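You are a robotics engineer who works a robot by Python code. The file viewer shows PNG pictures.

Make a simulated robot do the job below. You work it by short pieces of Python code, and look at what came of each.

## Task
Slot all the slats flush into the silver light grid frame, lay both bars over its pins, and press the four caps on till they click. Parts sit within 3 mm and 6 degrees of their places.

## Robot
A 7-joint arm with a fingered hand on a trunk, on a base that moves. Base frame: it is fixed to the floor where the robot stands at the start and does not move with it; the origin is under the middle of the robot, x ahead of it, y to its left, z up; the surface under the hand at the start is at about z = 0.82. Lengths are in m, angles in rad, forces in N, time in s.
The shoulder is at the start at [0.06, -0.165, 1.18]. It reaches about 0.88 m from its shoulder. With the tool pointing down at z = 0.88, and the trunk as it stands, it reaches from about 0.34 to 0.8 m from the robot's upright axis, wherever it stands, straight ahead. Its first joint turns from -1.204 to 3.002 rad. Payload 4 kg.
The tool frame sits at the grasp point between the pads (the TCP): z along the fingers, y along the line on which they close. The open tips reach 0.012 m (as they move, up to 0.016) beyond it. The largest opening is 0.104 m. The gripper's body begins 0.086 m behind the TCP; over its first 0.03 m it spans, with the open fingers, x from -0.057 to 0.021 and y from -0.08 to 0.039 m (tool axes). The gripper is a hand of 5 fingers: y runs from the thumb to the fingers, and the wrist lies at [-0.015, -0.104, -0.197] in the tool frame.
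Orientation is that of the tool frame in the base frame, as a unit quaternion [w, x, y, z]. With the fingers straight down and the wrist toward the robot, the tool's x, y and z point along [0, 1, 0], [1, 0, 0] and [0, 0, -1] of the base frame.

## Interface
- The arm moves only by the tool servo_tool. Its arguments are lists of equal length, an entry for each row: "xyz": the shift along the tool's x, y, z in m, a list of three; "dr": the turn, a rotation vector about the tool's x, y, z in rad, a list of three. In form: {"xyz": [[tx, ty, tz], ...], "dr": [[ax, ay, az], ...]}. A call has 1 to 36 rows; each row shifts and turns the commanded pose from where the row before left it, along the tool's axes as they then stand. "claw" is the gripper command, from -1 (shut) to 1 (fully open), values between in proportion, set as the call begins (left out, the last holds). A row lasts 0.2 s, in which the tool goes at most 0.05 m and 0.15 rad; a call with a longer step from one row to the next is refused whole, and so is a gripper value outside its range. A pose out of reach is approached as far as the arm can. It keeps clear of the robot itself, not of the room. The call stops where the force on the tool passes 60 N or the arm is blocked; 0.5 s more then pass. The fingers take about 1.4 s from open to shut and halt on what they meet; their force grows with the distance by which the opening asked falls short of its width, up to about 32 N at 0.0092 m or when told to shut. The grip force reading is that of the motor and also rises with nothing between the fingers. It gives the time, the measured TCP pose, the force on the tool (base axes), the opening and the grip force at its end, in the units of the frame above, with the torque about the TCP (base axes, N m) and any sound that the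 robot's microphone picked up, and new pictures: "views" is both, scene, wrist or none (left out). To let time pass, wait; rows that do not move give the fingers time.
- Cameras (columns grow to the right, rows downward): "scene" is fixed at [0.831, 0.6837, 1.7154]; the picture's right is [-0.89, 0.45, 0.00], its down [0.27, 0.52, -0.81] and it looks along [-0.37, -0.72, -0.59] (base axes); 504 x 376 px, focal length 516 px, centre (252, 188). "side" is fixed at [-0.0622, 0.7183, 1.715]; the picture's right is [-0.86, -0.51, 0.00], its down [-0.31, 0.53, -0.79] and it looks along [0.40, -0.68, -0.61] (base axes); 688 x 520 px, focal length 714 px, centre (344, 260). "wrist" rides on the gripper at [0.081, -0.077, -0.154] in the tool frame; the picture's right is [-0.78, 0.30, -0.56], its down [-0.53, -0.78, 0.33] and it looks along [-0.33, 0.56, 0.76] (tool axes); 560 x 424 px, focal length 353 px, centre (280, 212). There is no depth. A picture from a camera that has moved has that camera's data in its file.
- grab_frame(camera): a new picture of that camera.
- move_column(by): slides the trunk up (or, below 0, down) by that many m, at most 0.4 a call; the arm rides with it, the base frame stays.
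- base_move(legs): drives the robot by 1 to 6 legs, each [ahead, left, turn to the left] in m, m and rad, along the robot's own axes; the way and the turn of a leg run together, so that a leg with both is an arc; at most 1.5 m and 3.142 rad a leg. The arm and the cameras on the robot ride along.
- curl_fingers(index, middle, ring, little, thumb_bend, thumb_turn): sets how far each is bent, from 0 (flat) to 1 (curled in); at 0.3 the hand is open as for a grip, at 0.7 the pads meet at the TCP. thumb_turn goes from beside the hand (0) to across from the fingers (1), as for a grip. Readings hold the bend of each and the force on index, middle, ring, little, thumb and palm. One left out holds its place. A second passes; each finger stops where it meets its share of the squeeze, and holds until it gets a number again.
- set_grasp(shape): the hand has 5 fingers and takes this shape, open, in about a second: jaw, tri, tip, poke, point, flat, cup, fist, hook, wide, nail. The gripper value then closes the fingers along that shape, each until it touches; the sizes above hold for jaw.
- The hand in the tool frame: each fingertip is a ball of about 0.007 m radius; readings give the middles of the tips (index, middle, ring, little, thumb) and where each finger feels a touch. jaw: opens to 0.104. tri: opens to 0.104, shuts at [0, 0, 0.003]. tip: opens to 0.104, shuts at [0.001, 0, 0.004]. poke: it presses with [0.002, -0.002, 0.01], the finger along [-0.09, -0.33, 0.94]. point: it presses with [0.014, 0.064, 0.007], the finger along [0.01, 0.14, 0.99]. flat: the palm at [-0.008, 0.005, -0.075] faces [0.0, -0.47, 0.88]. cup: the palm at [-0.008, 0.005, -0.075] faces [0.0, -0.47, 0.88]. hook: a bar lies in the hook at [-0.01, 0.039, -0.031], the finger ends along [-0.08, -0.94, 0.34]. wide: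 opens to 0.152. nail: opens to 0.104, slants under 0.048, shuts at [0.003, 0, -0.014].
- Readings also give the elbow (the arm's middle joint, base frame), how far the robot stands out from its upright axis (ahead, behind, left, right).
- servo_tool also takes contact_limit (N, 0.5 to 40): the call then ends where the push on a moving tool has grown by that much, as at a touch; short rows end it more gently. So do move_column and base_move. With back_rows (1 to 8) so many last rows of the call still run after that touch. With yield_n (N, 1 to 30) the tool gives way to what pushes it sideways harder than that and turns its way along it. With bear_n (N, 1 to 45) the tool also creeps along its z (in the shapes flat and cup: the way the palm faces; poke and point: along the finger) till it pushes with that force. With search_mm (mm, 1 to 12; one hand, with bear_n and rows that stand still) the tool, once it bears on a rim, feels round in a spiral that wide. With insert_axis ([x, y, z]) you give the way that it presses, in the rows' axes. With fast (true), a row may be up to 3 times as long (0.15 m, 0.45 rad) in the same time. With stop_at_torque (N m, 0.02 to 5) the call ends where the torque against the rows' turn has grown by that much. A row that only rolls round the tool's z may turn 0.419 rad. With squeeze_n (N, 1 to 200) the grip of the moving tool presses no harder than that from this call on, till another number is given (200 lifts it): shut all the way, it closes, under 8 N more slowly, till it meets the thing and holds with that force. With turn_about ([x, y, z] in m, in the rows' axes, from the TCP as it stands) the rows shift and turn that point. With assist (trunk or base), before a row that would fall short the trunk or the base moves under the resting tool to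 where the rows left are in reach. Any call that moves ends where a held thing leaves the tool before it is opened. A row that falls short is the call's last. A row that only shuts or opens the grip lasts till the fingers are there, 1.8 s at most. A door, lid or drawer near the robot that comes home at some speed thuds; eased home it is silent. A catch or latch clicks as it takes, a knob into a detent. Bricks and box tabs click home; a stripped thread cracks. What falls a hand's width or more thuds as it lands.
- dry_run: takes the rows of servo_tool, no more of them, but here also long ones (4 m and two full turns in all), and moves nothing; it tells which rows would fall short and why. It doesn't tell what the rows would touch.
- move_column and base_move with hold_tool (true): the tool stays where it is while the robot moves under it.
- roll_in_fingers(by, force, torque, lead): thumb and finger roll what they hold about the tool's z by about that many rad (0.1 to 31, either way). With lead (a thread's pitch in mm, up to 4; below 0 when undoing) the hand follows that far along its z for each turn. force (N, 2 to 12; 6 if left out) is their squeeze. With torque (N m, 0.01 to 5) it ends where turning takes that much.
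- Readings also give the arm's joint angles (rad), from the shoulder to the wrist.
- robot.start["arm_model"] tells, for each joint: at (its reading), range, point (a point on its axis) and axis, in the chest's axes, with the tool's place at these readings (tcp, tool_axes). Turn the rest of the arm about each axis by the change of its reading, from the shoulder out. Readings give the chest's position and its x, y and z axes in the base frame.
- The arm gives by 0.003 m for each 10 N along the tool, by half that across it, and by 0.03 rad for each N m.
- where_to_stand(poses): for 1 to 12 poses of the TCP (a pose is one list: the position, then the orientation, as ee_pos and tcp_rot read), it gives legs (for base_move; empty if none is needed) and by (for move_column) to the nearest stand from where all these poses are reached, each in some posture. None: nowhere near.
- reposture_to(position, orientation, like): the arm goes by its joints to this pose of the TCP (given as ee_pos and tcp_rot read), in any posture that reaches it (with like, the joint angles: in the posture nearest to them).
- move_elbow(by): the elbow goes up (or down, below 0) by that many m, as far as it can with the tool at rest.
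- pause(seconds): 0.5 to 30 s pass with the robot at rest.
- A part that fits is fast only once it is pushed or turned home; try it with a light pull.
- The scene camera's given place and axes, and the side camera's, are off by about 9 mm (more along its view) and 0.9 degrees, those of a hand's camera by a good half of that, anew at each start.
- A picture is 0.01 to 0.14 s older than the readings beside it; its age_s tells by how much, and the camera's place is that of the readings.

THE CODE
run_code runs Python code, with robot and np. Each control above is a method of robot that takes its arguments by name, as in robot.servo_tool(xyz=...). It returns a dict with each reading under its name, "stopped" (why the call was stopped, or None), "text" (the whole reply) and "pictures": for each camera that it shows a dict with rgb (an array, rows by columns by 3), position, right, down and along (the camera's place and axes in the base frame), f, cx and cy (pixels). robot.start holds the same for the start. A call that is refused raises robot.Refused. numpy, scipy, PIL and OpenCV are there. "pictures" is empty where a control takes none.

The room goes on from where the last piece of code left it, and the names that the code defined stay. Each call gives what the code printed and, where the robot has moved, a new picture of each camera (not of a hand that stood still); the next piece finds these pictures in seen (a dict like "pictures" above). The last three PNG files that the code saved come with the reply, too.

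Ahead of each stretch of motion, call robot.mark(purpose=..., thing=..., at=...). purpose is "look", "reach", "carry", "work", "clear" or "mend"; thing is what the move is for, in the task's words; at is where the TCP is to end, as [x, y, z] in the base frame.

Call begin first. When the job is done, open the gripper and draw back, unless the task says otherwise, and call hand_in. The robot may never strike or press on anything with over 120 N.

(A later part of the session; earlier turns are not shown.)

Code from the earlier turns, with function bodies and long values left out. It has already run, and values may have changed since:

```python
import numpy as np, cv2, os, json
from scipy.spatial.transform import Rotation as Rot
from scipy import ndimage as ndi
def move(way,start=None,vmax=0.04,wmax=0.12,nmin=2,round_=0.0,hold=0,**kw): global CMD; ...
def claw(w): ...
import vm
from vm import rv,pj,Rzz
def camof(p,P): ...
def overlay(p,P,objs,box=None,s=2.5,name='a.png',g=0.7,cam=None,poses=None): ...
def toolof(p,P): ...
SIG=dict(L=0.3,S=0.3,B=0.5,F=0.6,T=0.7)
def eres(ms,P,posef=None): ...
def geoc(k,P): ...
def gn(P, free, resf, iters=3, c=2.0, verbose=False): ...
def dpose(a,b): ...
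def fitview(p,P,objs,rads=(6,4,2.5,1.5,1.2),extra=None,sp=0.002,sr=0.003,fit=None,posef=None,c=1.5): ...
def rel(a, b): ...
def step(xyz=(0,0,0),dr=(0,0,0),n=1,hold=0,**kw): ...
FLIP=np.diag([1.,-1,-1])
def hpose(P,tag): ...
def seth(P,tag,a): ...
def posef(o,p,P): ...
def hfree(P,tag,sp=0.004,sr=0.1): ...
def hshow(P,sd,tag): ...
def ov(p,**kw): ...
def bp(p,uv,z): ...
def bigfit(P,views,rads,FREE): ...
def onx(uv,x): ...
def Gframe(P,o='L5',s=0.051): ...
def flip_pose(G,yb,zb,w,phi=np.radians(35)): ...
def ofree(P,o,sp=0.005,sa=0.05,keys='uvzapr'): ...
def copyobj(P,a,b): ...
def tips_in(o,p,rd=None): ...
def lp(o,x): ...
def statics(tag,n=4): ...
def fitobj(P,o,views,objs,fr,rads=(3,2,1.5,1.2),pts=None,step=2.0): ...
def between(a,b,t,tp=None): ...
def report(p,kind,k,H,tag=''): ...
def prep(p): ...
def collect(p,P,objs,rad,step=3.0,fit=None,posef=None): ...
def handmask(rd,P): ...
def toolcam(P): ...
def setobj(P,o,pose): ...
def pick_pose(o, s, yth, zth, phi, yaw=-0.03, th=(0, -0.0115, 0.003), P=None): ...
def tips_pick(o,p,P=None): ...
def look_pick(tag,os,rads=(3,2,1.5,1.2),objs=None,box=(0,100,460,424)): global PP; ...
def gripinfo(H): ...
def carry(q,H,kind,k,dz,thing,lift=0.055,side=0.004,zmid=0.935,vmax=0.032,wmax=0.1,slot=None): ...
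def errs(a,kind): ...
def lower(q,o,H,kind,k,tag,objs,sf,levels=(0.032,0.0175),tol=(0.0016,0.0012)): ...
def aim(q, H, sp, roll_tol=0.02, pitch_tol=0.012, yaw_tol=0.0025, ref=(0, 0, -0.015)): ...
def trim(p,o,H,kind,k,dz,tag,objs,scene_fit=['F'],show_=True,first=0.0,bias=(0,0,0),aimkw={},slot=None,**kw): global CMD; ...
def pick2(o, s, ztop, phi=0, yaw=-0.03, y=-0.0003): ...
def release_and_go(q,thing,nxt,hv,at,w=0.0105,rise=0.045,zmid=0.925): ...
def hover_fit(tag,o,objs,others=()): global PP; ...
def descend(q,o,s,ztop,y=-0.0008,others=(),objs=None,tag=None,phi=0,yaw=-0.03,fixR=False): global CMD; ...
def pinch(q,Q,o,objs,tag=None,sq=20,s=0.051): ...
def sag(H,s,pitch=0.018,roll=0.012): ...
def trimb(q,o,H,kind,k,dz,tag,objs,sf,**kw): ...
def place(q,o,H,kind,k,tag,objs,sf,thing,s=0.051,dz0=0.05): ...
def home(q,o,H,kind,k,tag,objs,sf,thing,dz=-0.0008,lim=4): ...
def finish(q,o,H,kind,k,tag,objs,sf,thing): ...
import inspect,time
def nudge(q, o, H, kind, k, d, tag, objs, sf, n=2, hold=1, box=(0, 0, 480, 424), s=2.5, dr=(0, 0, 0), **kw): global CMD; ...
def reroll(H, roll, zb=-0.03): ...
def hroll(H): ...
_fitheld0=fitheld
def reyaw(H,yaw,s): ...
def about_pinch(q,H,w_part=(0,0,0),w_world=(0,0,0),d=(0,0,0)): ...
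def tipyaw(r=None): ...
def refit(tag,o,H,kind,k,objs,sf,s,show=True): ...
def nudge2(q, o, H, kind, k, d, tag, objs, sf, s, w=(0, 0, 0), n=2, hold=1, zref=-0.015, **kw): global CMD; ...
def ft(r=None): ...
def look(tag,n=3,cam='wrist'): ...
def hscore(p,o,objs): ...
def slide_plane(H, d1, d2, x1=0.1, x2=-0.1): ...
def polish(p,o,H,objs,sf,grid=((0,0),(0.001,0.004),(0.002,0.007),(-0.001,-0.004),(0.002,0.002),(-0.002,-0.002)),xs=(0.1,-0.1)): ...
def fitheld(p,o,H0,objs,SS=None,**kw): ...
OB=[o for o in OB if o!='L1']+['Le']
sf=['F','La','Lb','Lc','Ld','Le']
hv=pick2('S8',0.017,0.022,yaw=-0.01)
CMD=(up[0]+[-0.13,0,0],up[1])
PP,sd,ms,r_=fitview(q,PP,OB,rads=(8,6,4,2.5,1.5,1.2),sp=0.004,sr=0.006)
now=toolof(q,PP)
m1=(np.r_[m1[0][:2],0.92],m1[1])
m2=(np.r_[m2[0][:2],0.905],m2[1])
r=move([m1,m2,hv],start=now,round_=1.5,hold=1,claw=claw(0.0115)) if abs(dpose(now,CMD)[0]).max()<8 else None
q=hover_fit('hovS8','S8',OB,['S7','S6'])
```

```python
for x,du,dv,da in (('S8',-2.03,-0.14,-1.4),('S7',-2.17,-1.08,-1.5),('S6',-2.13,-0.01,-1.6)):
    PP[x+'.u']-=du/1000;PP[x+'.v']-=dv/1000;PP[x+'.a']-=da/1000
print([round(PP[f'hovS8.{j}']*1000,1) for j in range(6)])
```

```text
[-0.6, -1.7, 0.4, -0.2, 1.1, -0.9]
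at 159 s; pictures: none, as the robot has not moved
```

```python
def vscore(p,P,objs,fit=None,pf=None):
    ms=collect(p,P,objs,1.2,step=2.0,fit=fit,posef=pf)
    if not ms: return 0
    r=eres(ms,P,pf);st=np.concatenate([m['st'] for m in ms])
    return float(np.sum(np.exp(-0.5*(r/0.5)**2)*np.sqrt(st)))
def multiview(p,P,objs,fit=None,offs=((0,0),(0.003,0),(-0.003,0),(0,0.003),(0,-0.003)),sp=0.003,sr=0.005,extra=None):
    res=[]
    for du,dz in offs:
        P2=dict(P)
        for j in range(6): P2[f"{p['tag']}.{j}"]=VB[j]
        P2[p['tag']+'.0']+=du;P2[p['tag']+'.2']+=dz
        P2,sd,ms,r_=fitview(p,P2,objs,rads=(3,2.5,2,1.5,1.2),sp=sp,sr=sr,fit=fit,extra=extra);res.append((vscore(p,P2,objs,fit),P2))
    print('  view scores',[round(r[0]) for r in res]);return max(res,key=lambda r:r[0])[1]
VB=np.zeros(6)
SO=[o for o in OB if o[0]=='S']
P2=multiview(q,PP,OB,fit=SO)
print([round(P2[f'hovS8.{j}']*1000,1) for j in range(6)])
overlay(q,P2,OB,box=(0,0,480,424),s=2.5,name='a.png')
```

```text
view scores [1400, 1857, 1671, 1327, 1499]
[1.8, -1.5, 0.4, -0.2, 3.3, 0.7]
at 159 s; pictures: a.png
```

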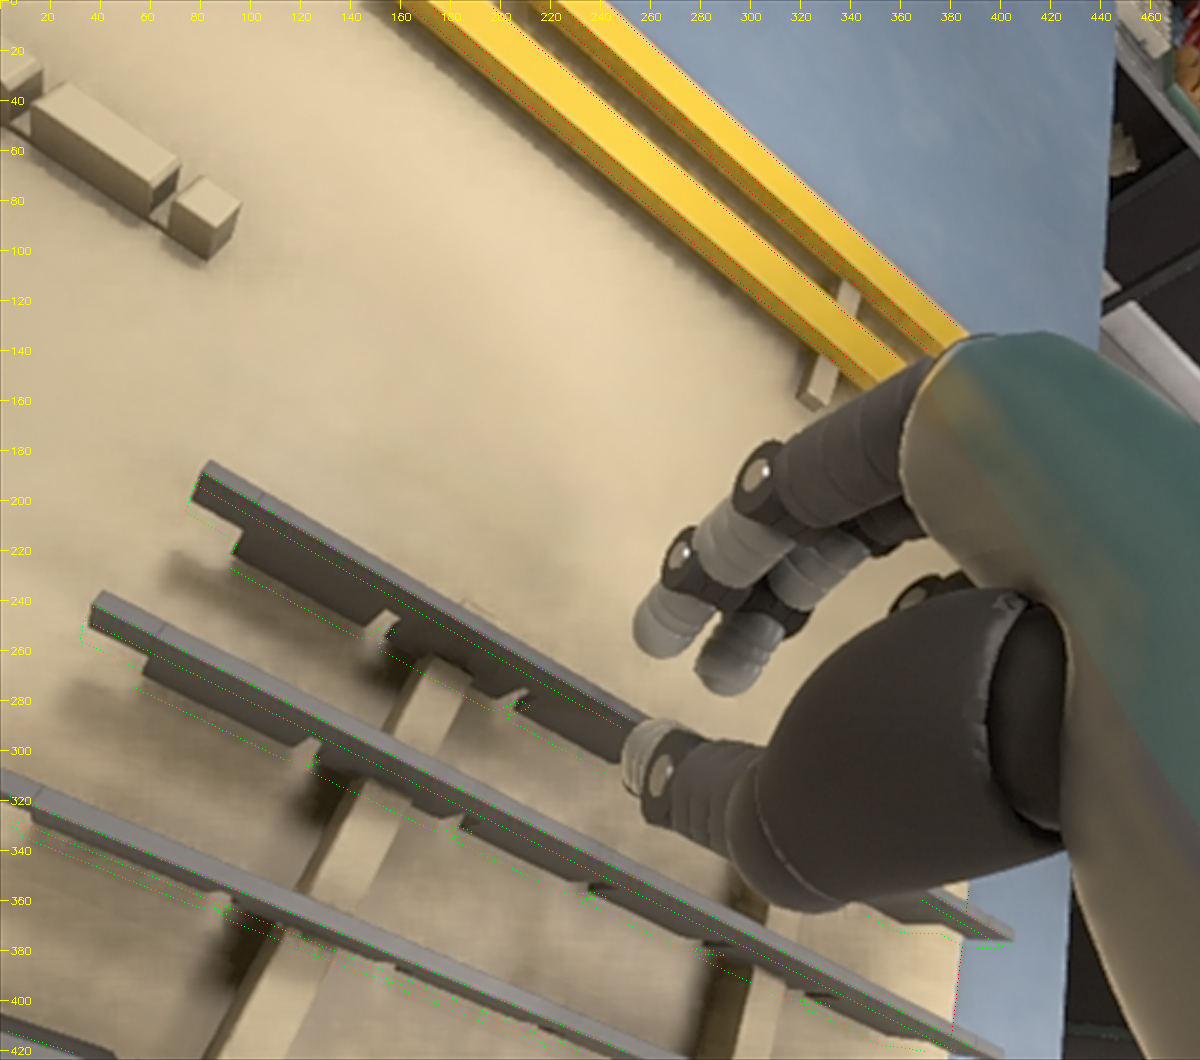

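```python
P3=dict(P2)
for o in SO: P3[o+'.u']+=0.0027
ex={}
for x in ('S8','S7','S6','S5'): ex.update({x+'.u':(P3[x+'.u'],0.001),x+'.v':(P3[x+'.v'],0.002),x+'.a':(P3[x+'.a'],0.01)})
P3,sd,ms,r_=fitview(q,P3,OB,rads=(2,2,1.5,1.2),extra=ex,sp=0.003,sr=0.005)
print(vscore(q,P3,OB,SO),vscore(q,P2,OB,SO),np.median(np.abs(r_)),[round(P3[f'hovS8.{j}']*1000,1) for j in range(6)])
print({k:round(float(v),4) for k,v in P3.items() if k[0]=='S' and '.' in k and k[-1] in 'uva'})
overlay(q,P3,OB,box=(0,160,420,424),s=3.2,name='a.png')
```

```text
2324.509687969159 1856.7525428664953 0.11898146180456738 [0.2, -3.1, -3.3, -3.6, -7.1, -5.8]
{'S0.u': -0.2588, 'S0.v': 0.4292, 'S0.a': 1.578, 'S1.u': -0.2298, 'S1.v': 0.4294, 'S1.a': 1.5779, 'S2.u': -0.2006, 'S2.v': 0.4296, 'S2.a': 1.5788, 'S3.u': -0.1716, 'S3.v': 0.4299, 'S3.a': 1.5791, 'S4.u': -0.1425, 'S4.v': 0.43, 'S4.a': 1.5786, 'S5.u': -0.1129, 'S5.v': 0.4295, 'S5.a': 1.5821, 'S6.u': -0.085, 'S6.v': 0.4282, 'S6.a': 1.5731, 'S7.u': -0.0561, 'S7.v': 0.4279, 'S7.a': 1.5737, 'S8.u': -0.0271, 'S8.v': 0.4278, 'S8.a': 1.5746}
at 159 s; pictures: a.png
```

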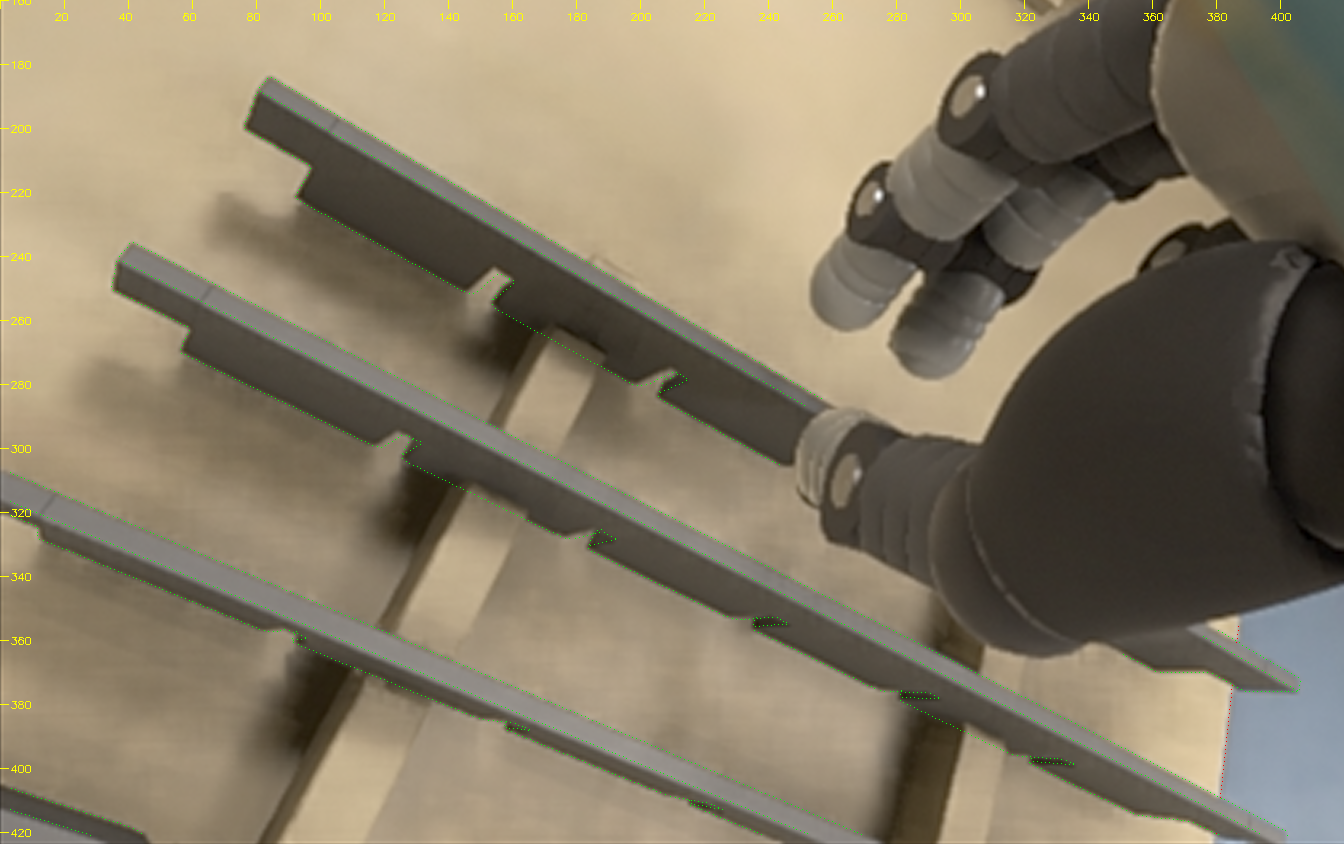

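```python
P4=dict(P3);P4['ws']=0.0044;P4['cs']=0.0006;P4['csd']=0.0017;P4['ds']=0.0155
ex2=dict(ex);ex2.update({'ws':(0.0044,0.0005),'SL':(0.2248,0.001),'SB':(0.2032,0.001),'ds':(0.0155,0.001)})
for x in ('S8','S7','S6'): ex2[x+'.z']=(0,0.0003);ex2[x+'.r']=(0,0.03)
P4,sd,ms,r_=fitview(q,P4,OB,rads=(2,1.5,1.2,1.2),extra=ex2,sp=0.002,sr=0.003)
print(vscore(q,P4,OB,SO),np.median(np.abs(r_)),[round(P4[f'hovS8.{j}']*1000,1) for j in range(6)])
print({k:(round(P4[k]*1000,2),round(float(sd[k])*1000,2)) for k in ex2})
overlay(q,P4,OB,box=(20,170,260,350),s=5.5,name='a.png')
```

```text
2532.3326082007393 0.12092947471435223 [0.7, -3.9, -2.2, -0.3, -3.3, -1.0]
{'S8.u': (-26.57, 0.36), 'S8.v': (428.22, 0.46), 'S8.a': (1577.41, 1.79), 'S7.u': (-55.61, 0.37), 'S7.v': (428.08, 0.47), 'S7.a': (1577.43, 1.85), 'S6.u': (-84.53, 0.39), 'S6.v': (427.95, 0.52), 'S6.a': (1577.86, 2.08), 'S5.u': (-113.06, 0.62), 'S5.v': (430.07, 2.0), 'S5.a': (1583.54, 7.19), 'ws': (4.24, 0.17), 'SL': (224.34, 0.36), 'SB': (202.83, 0.34), 'ds': (15.22, 0.45), 'S8.z': (0.03, 0.25), 'S8.r': (3.99, 3.29), 'S7.z': (0.15, 0.25), 'S7.r': (6.16, 2.6), 'S6.z': (0.07, 0.29), 'S6.r': (8.55, 2.37)}
at 159 s; pictures: a.png
```

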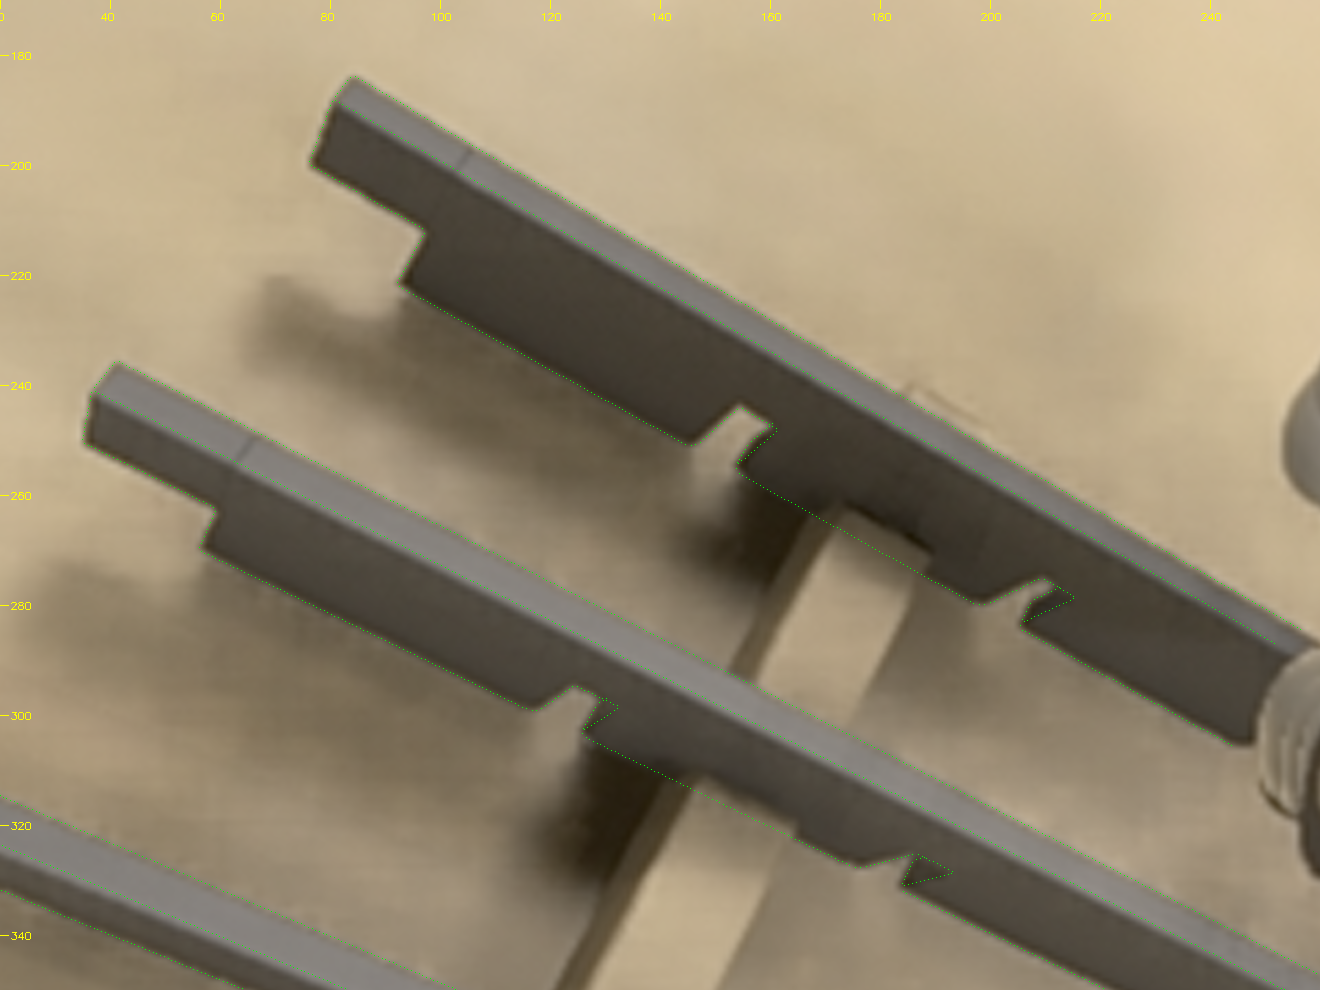

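```python
PP=dict(P4)
for k in range(9):
    PP[f'S{k}.u']=-0.02657-0.0290*(8-k);PP[f'S{k}.v']=0.42822-0.00017*(8-k);PP[f'S{k}.a']=1.5775;PP[f'S{k}.z']=0;PP[f'S{k}.r']=0
print(tips_pick('S8',q))
def look_pick(tag,os,objs=None,box=(0,100,460,424),rads=None):
    global PP
    objs=objs or OB;q=look(tag)
    # start from the last view's offset, then try neighbours
    PP=multiview(q,PP,objs,sp=0.003,sr=0.004)
    ex={}
    for o in os: ex.update({o+'.u':(PP[o+'.u'],0.0007),o+'.v':(PP[o+'.v'],0.001),o+'.a':(PP[o+'.a'],0.005),o+'.r':(0,0.1),o+'.z':(0,0.0003)})
    Q,sd,ms,r_=fitview(q,PP,objs,rads=(1.5,1.2),extra=ex,sp=0.003,sr=0.004)
    for j in range(6): PP[f'{tag}.{j}']=Q[f'{tag}.{j}']
    print('vis-cmd',dpose(toolof(q,PP),CMD),'view',[round(PP[f'{tag}.{j}']*1000,1) for j in range(6)],'med',np.round(np.median(np.abs(r_)),2))
    for o in os: print(' ',o,'moved du %.2f dv %.2f dyaw %.1f roll %.1f'%tuple(1000*x for x in(Q[o+'.u']-PP[o+'.u'],Q[o+'.v']-PP[o+'.v'],Q[o+'.a']-PP[o+'.a'],Q[o+'.r'])))
    print(tips_pick(os[0],q,Q));overlay(q,Q,objs,box=box,s=3,name='a.png');return q,Q
VB=np.array([PP[f'hovS8.{j}'] for j in range(6)])*0.6
q,Q=descend(q,'S8',0.017,-0.0058,others=['S7'],yaw=-0.01,y=-0.0008)
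```

```text
[[ 23.1  14.3  14.7]
 [  5.2  13.9  15.2]
 [ 13.1 -11.7  15.5]]
t 160.5 uvz [-0.0284  0.4497  0.8554] yaw -89.94 F [-0.2, -0.6, 0.1] Tq [-0.05, 0.01, -0.01] w 0.0107 gf 0.1 stop None {}
  view scores [3638, 2776, 1971, 3638, 3638]
vis-cmd (array([0.29, 2.39, 0.75]), array([-1.2, -0.2,  1.4])) view [0.6, -3.7, -1.3, 1.2, -4.4, -0.5] med 0.16
  S8 moved du 0.00 dv -0.22 dyaw -0.3 roll 2.2
  S7 moved du -0.02 dv -0.18 dyaw 0.0 roll 3.9
[[ 29.   14.3  -9.2]
 [ 11.1  13.8  -8.7]
 [ 18.9 -11.7  -8.4]]
at 161 s; pictures: scene, wrist, side, a.png
```

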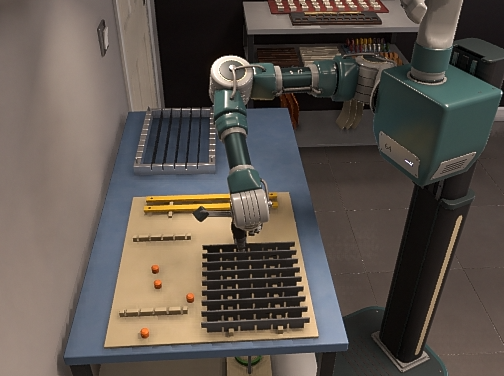

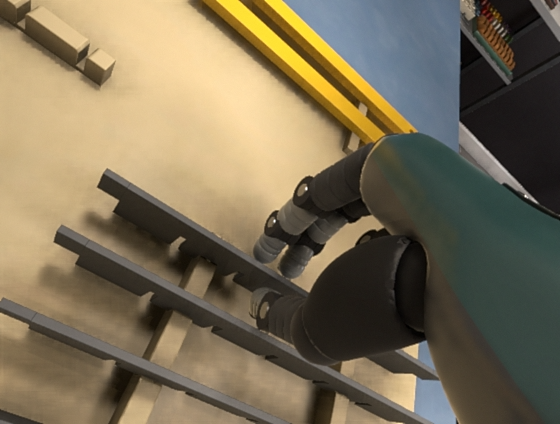

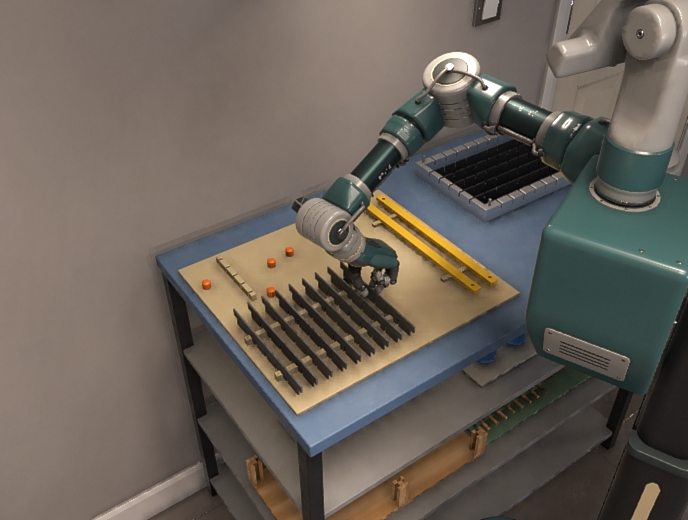

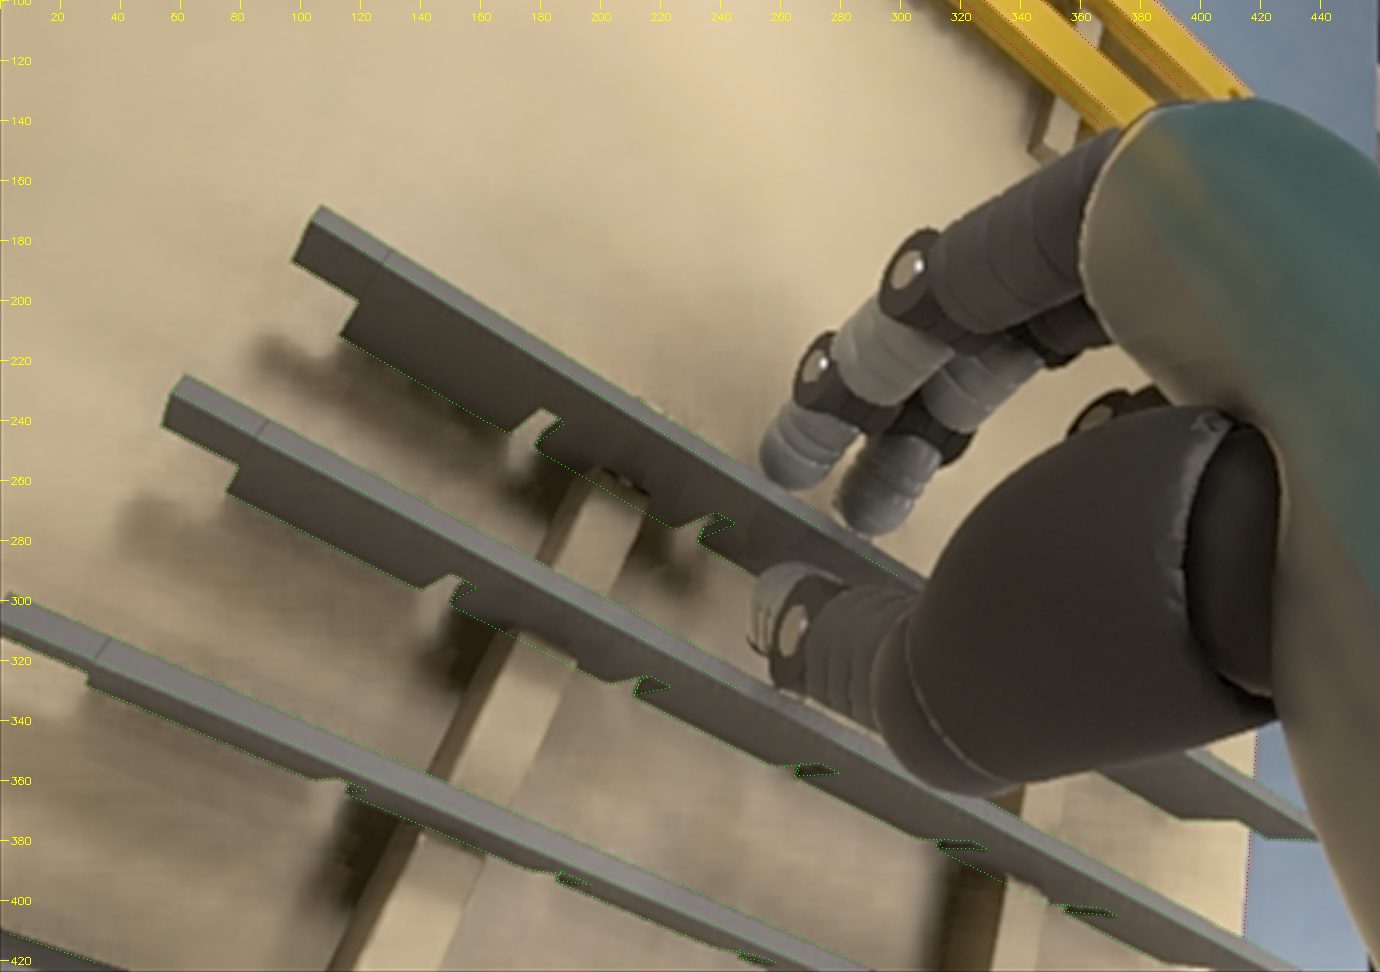

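```python
def pinch(q,Q,o,objs,tag=None,sq=12,s=0.017,roll=0.06,yaw=-0.01):
    r=step(claw=-1,squeeze_n=sq,hold=1);ft()
    a=rel(toolof(q,PP),vm.opose(o,Q));g=a[0]+a[1]@[s,0,0]
    q2=look(tag or 'grip'+o);others=[x for x in objs if x!=o]
    P2=multiview(q2,PP,others,sp=0.003,sr=0.004)
    for j in range(6): PP[f"{q2['tag']}.{j}"]=P2[f"{q2['tag']}.{j}"]
    a=rel(toolof(q2,PP),vm.opose(o,Q));g=a[0]+a[1]@[s,0,0]
    best=None
    for y in (-0.001,0.0,0.001):
        R=rv([0,0,yaw])@rv([roll,0,0])@FLIP;Hg=(np.array([g[0],y,g[2]])-R@[s,0,0],R)
        H=_fitheld0(q2,o,Hg,objs,None,rads=(3,2.5,2,1.5,1.2),sr=0.06,quiet=True,vsp=0.003,vsr=0.004);sc=hscore(q2,o,objs)
        if best is None or sc>best[0]: best=(sc,H)
    H=_fitheld0(q2,o,best[1],objs,None,rads=(1.5,1.2),sr=0.06,vsp=0.003,vsr=0.004);gripinfo(H)
    ov(q2,objs=objs,box=(0,120,460,424),s=2.8,name='b.png');return q2,H
now=toolof(q,PP);dd=Rzz(PP['S8.a'])@[-0.0018,0.0004,0.0];step(now[1].T@dd,n=1);CMD=(now[0]+dd,now[1])
q,H=pinch(q,Q,'S8',OB)
```

```text
t 161.2 uvz [-0.0296  0.4472  0.8549] yaw -89.94 F [-0.1, 0.5, 0.6] Tq [-0.01, 0.02, 0.02] w 0.0107 gf 0.1 stop None {}
t 162.3 uvz [-0.0296  0.4475  0.855 ] yaw -89.94 F [0.5, -0.9, 0.7] Tq [0.0, 0.01, -0.01] w 0.0011 gf 12.4 stop None {}
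162.3 12.4 [5.6, 4.8] 9.9 [[9.2, 5.7, 3.6], [-9.0, 5.7, 2.8], [0.4, -6.7, 2.7]] [[9.3, 0.4, 4.4], [-9.5, 1.0, 3.9], [-0.2, -2.1, 2.3]]
  view scores [3179, 3174, 254, 3174, 1979]
gripS8 in hand: x=-18.08±0.07 y=0.30±0.14 z=-6.03±0.24 roll=34.63±2.86 pitch=9.58±2.67 yaw=-5.58±1.16
  view 1.7±0.1 -2.3±0.2 -0.8±0.1 0.9±0.9 -4.2±0.4 1.1±0.3 | vis-cmd (array([-0.49,  0.22, -0.67]), array([ 0.5, -0.4, -0.2])) {'S8wr': 199, 'S5wr': 14, 'S6wr': 155, 'S7wr': 200, 'B0wr': 131, 'B1wr': 121, 'Twr': 18} med 0.17
  pinch point in part frame (s, side, height) [18.  -0.1 -9.2]
at 162 s; pictures: scene, wrist, side, b.png
```

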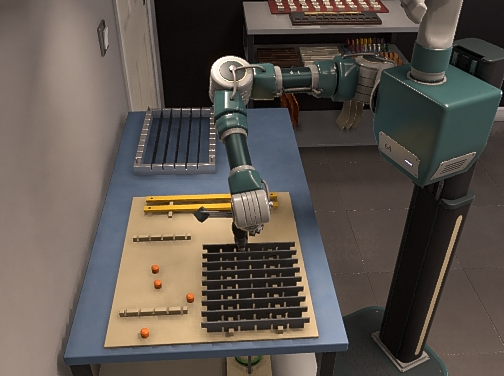

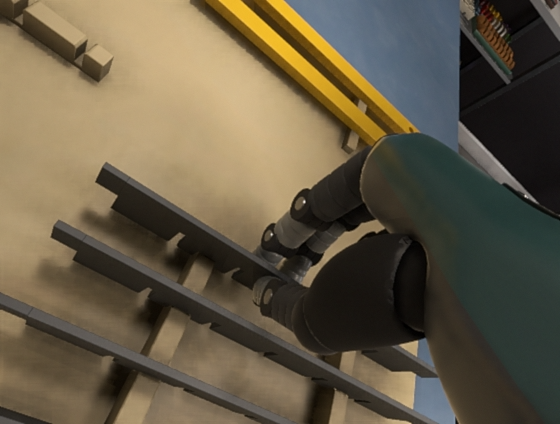

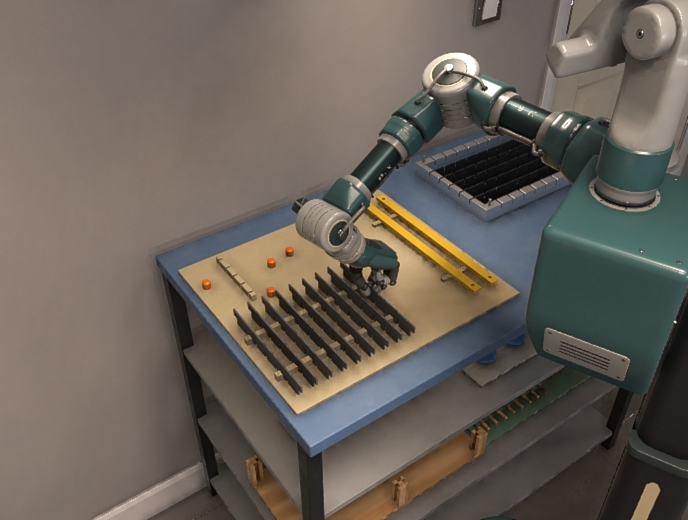

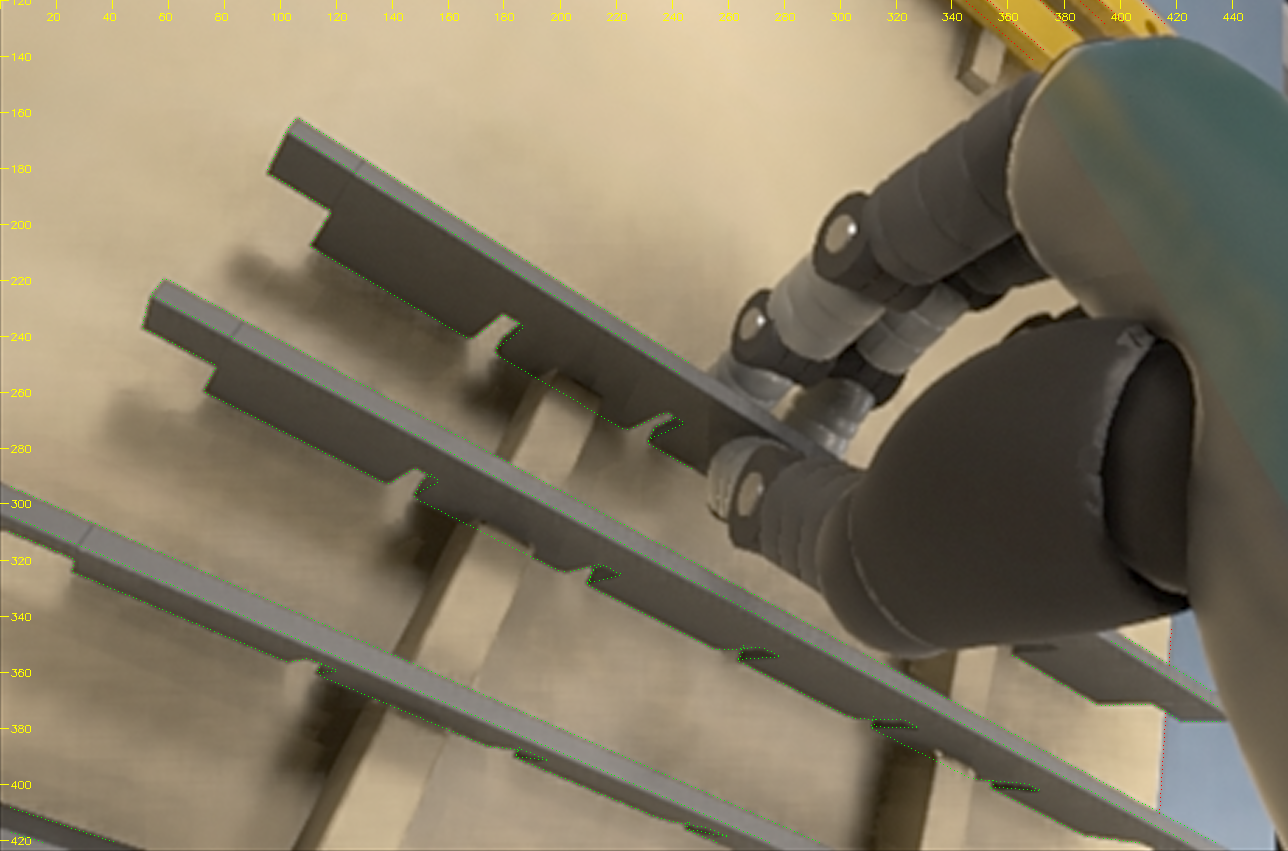

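```python
VBF=np.array([0.0,-0.001,0.001,0.005,0.002,0.002])
def fitS(tag,o,H,k,objs,sf,q=None,show=True,box=(0,60,470,424),wide=True):
    global PP,VBF
    if q is None: q=look(tag)
    tag=q['tag'];q['held']=o;q['htag']=tag;seth(PP,tag,H);q['SS']=None
    res=[]
    offs=((0,0,0),(0.0025,0,0),(-0.0025,0,0),(0,0.0025,0),(0,-0.0025,0),(0,0,0.0025),(0,0,-0.0025)) if wide else ((0,0,0),(0.0015,0,0),(-0.0015,0,0),(0,0.0015,0),(0,-0.0015,0))
    for d in offs:
        P2=dict(PP)
        for j in range(6): P2[f"{tag}.{j}"]=VBF[j]+(d[j] if j<3 else 0)
        P2,sd,ms,r_=fitview(q,P2,objs,rads=(3,2.5,2,1.5,1.2),sp=0.003,sr=0.005,fit=sf,posef=posef);res.append((vscore(q,P2,objs,sf,posef),P2,np.median(np.abs(r_))))
    print('  view scores',[round(r[0]) for r in res]);b=max(res,key=lambda r:r[0]);PP=b[1]
    res=[]
    for dy,dyaw,roll in ((0,0,None),(0,0.012,None),(0,-0.012,None),(0.001,0,0.09),(-0.001,0,0.03)):
        H0=reyaw(H,Rot.from_matrix(H[1]@FLIP.T).as_euler('xyz')[2]+dyaw,0.017)
        if roll: H0=reroll(H0,roll,-0.009)
        H0=(H0[0]+[0,dy,0],H0[1]);seth(PP,tag,H0);fr=hfree(PP,tag,0.002,0.04);P2=PP
        for rad in (4,3,2,1.5,1.2):
            ms=collect(q,P2,objs,rad,fit=[o],step=2.0,posef=posef)
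            P2,sd,r=gn(P2,fr,lambda P:(lambda a:(a,len(a)))(eres(ms,P,posef)*0.5),1,c=1.5*max(1,rad/2))
        res.append((vscore(q,P2,objs,[o],posef),P2,sd))
    print('  held scores',[round(r[0]) for r in res]);_,PP,sd=max(res,key=lambda r:r[0]);hshow(PP,sd,tag);H=hpose(PP,tag)
    v=np.array([PP[f'{tag}.{j}'] for j in range(6)]);VBF=0.5*VBF+0.5*v
    print('  view',np.round(v*1000,1),'med %.2f'%b[2],'vis-cmd',dpose(toolof(q,PP),CMD));gripinfo(H);a=report(q,'S',k,H)
    if show: ov(q,objs=objs,box=box,s=2.7,name='a.png')
    return q,H,a
H=reroll(H,0.065,-0.009)
r=carry(q,H,'S',-4,0.039,'first short slat',side=0.0,lift=0.05,zmid=0.925,vmax=0.036);ft()
q,H,a=fitS('hovG8','S8',H,-4,OB,sf)
```

```text
t 163.8 uvz [-0.0295  0.4476  0.9054] yaw -89.94 F [0.0, 0.7, 0.1] Tq [0.03, -0.01, 0.02] w 0.0005 gf 12.2 stop None {}
t 167.5 uvz [0.3727 0.65   0.8868] yaw -90.76 F [-0.4, -0.1, -0.8] Tq [0.0, -0.02, -0.02] w 0.0005 gf 11.4 stop None {}
[1.792, 1.143, -2.211, 1.421, -1.951, 1.62, -0.833] [5.8, 4.9, 0.0, 0.0, 10.5, 0.1]
167.5 11.4 [5.8, 4.9] 10.5 [[9.2, 5.7, 3.6], [-7.7, 4.6, 3.1], [0.4, -6.7, 2.7]] [[9.2, 1.9, 3.9], [-7.3, 1.8, 3.3], [-0.4, -2.1, 2.9]]
  view scores [3555, 3521, 2450, 1708, 3533, 3541, 3562]
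  held scores [189, 184, 160, 188, 162]
hovG8 in hand: x=-17.97±0.11 y=1.26±0.26 z=-5.10±0.46 roll=98.30±7.04 pitch=56.40±4.11 yaw=-25.38±2.05
  view [-0.7 -0.8  3.2 -0.3  2.5  0.6] med 0.33 vis-cmd (array([-0.98,  0.14,  0.38]), array([-1.9,  9.2, -1.6]))
  pinch point in part frame (s, side, height) [17.5 -0.1 -9.1]
  vs slot: centre [ 0.23  0.21 38.54] rpy [ 42.7 -43.7  20.8] tab bottoms +x [107.92   3.1   28.25] -x [-106.17   -1.36   18.89]
at 168 s; pictures: scene, wrist, side, a.png
```

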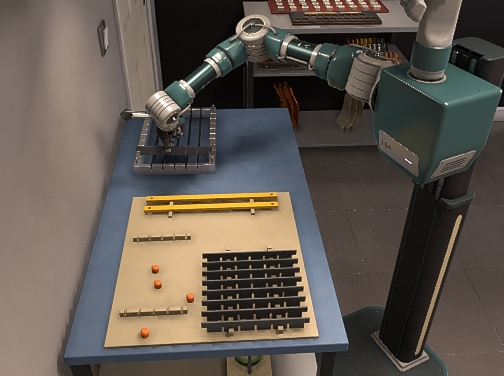

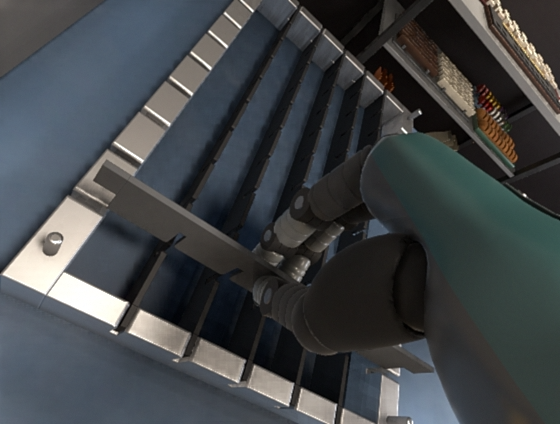

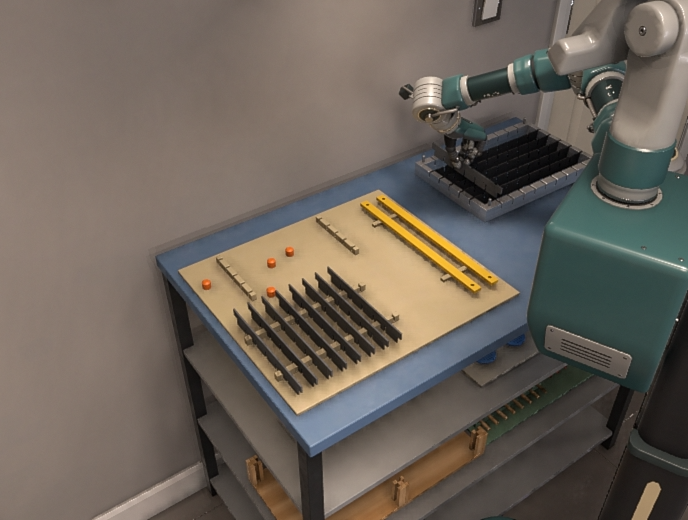

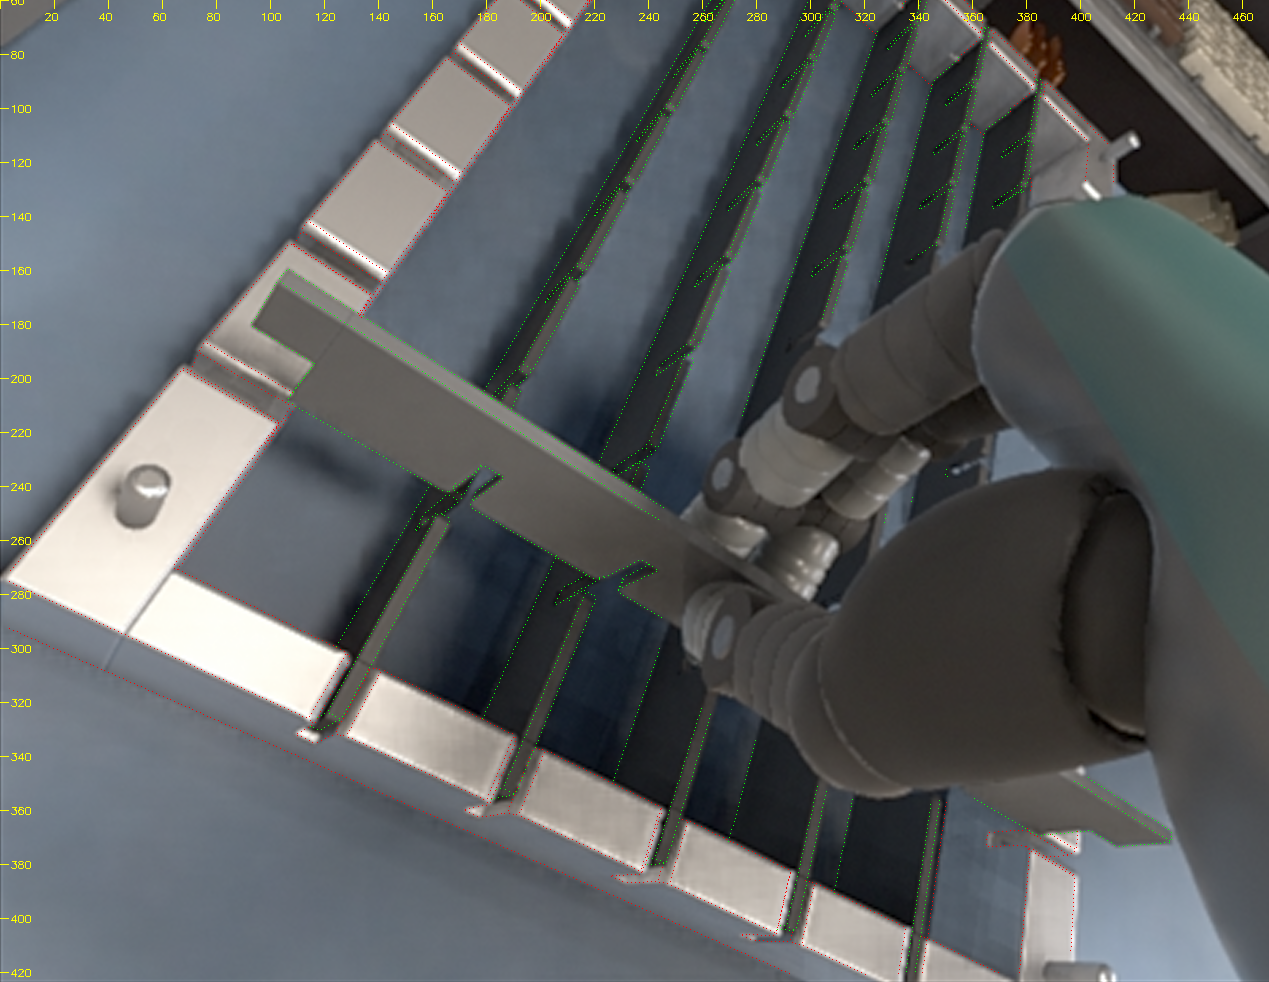

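```python
print({k:v for k,v in PP.items() if k.startswith('bias')},SIG)
def measureC(p,s,rad,thr=3.0,sig=0.6):
    if 'chC' not in p:
        im=p['rgb'].astype(np.float64);L=im.mean(2)
        p['chC']=[ndi.spline_filter(L,3),ndi.spline_filter(ndi.gaussian_filter(im[...,2]-im[...,0],0.4)*1.0,3)]
    st=0.25;o=np.arange(-rad-2,rad+2.01,st);G=[]
    for im in p['chC']:
        pr=0
        for w in(-0.8,0,0.8):
            q=s['uv'][:,None,:]+o[None,:,None]*s['n'][:,None,:]+w*s['tg'][:,None,:]-0.5
            pr=pr+ndi.map_coordinates(im,[q[...,1],q[...,0]],order=3,prefilter=False,mode='nearest')/3
        G.append(ndi.gaussian_filter1d(pr,sig/st,axis=1,order=1,mode='nearest')/st)
    gr=np.hypot(G[0],G[1])
    pk=np.zeros_like(gr,bool);pk[:,1:-1]=(gr[:,1:-1]>=gr[:,2:])&(gr[:,1:-1]>gr[:,:-2])
    sc=np.where(pk&(np.abs(o)<=rad)[None],np.sqrt(gr)*np.exp(-0.5*(o/(rad*0.9))**2)[None],-1)
    j=np.clip(sc.argmax(1),1,len(o)-2);i=np.arange(len(j));ok=(sc[i,j]>0)&(gr[i,j]>thr)
    y0,y1,y2=gr[i,j-1],gr[i,j],gr[i,j+1];d=o[j]+st*0.5*(y0-y2)/np.minimum(y0-2*y1+y2,-1e-9)
    return d,ok,np.minimum(y1,16),G[0][i,j]/np.maximum(y1,1e-6)
_collect0=collect
def collect(p,P,objs,rad,step=3.0,fit=None,posef=None):
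    fit=list(fit or objs);col=[o for o in fit if p['cam']=='wrist' and o in p.get('colour',())]
    rest=[o for o in fit if o not in col]
    out=_collect0(p,P,objs,rad,step,rest,posef) if rest else []
    if col:
        prep(p);c=camof(p,P);G={k:geoc(k,P) for k in set(o[0] for o in objs)};pf=posef or (lambda o,p,P:vm.opose(o,P))
        ps={o:pf(o,p,P) for o in objs};occ=[(ps[o],G[o[0]]['box']) for o in objs]
        for o in col:
            s=vm.samples(o[0],G[o[0]],ps[o],c,occ,p['mask'],step=step,alledges=True)
            if s is None: continue
            top=(np.abs(s['la'][:,2])<1e-5)&(np.abs(s['lb'][:,2])<1e-5)&(np.abs(s['la'][:,0]-s['lb'][:,0])>0.01)
            d,ok,st,pol=measureC(p,s,rad);ok&=s['sil']|top
            if ok.sum()<2: continue
            b=P.get('bias.wrist.L',0);d=d+b*(1-pol*np.where(s['sil'],1,0))
            q={k:v[ok] for k,v in s.items()};q['m']=q['uv']+q['n']*d[ok,None];q['o']=o;q['p']=p;q['st']=st[ok];out.append(q)
    return out
_fitS0=fitS
def fitS(tag,o,H,k,objs,sf,q=None,**kw):
    if q is None: q=look(tag)
    q['colour']=[o];return _fitS0(tag,o,H,k,objs,sf,q=q,**kw)
H=reroll(hpose(PP,'gripS8'),0.065,-0.009)
q,H,a=fitS(None,'S8',sag(H,0.017,0.02,0),-4,OB,sf,q=q,box=(60,140,460,400))
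ov(q,objs=OB,box=(80,145,270,300),s=6,name='b.png');ov(q,objs=OB,box=(340,320,460,400),s=9,name='c.png')
```

```text
{'bias.wrist.L': 0.033763516846176816, 'bias.wrist.B': 0.08264312967881206, 'bias.wrist.F': 0.20518364137576353, 'bias.wrist.T': 0.06726767301891354, 'bias.scene.L': -0.3940888728223959, 'bias.scene.B': 0.1356360065735436, 'bias.scene.F': 0.1836614237471478, 'bias.scene.T': 0.14142318240014493, 'bias.side.L': -0.5045229015540647, 'bias.side.B': 0.34155139107359933, 'bias.side.F': 0.09930872807612012, 'bias.side.T': -0.1272359773056081} {'L': 0.3, 'S': 0.3, 'B': 0.5, 'F': 0.6, 'T': 0.7}
  view scores [3541, 3455, 2079, 3536, 2617, 3534, 3561]
  held scores [333, 292, 333, 334, 345]
hovG8 in hand: x=-18.55±0.06 y=-1.34±0.15 z=-9.66±0.27 roll=65.99±2.22 pitch=62.83±2.99 yaw=-28.71±1.48
  view [-0.7 -0.8  3.2 -0.3  2.5  0.6] med 0.33 vis-cmd (array([-0.98,  0.14,  0.38]), array([-1.9,  9.2, -1.6]))
  pinch point in part frame (s, side, height) [ 17.7  -2.8 -13.6]
  vs slot: centre [-0.27  3.06 42.95] rpy [ 10.4 -49.9  24.5] tab bottoms +x [107.48   5.86  33.31] -x [-106.53    0.61   22.62]
at 168 s; pictures: a.png, b.png, c.png
```

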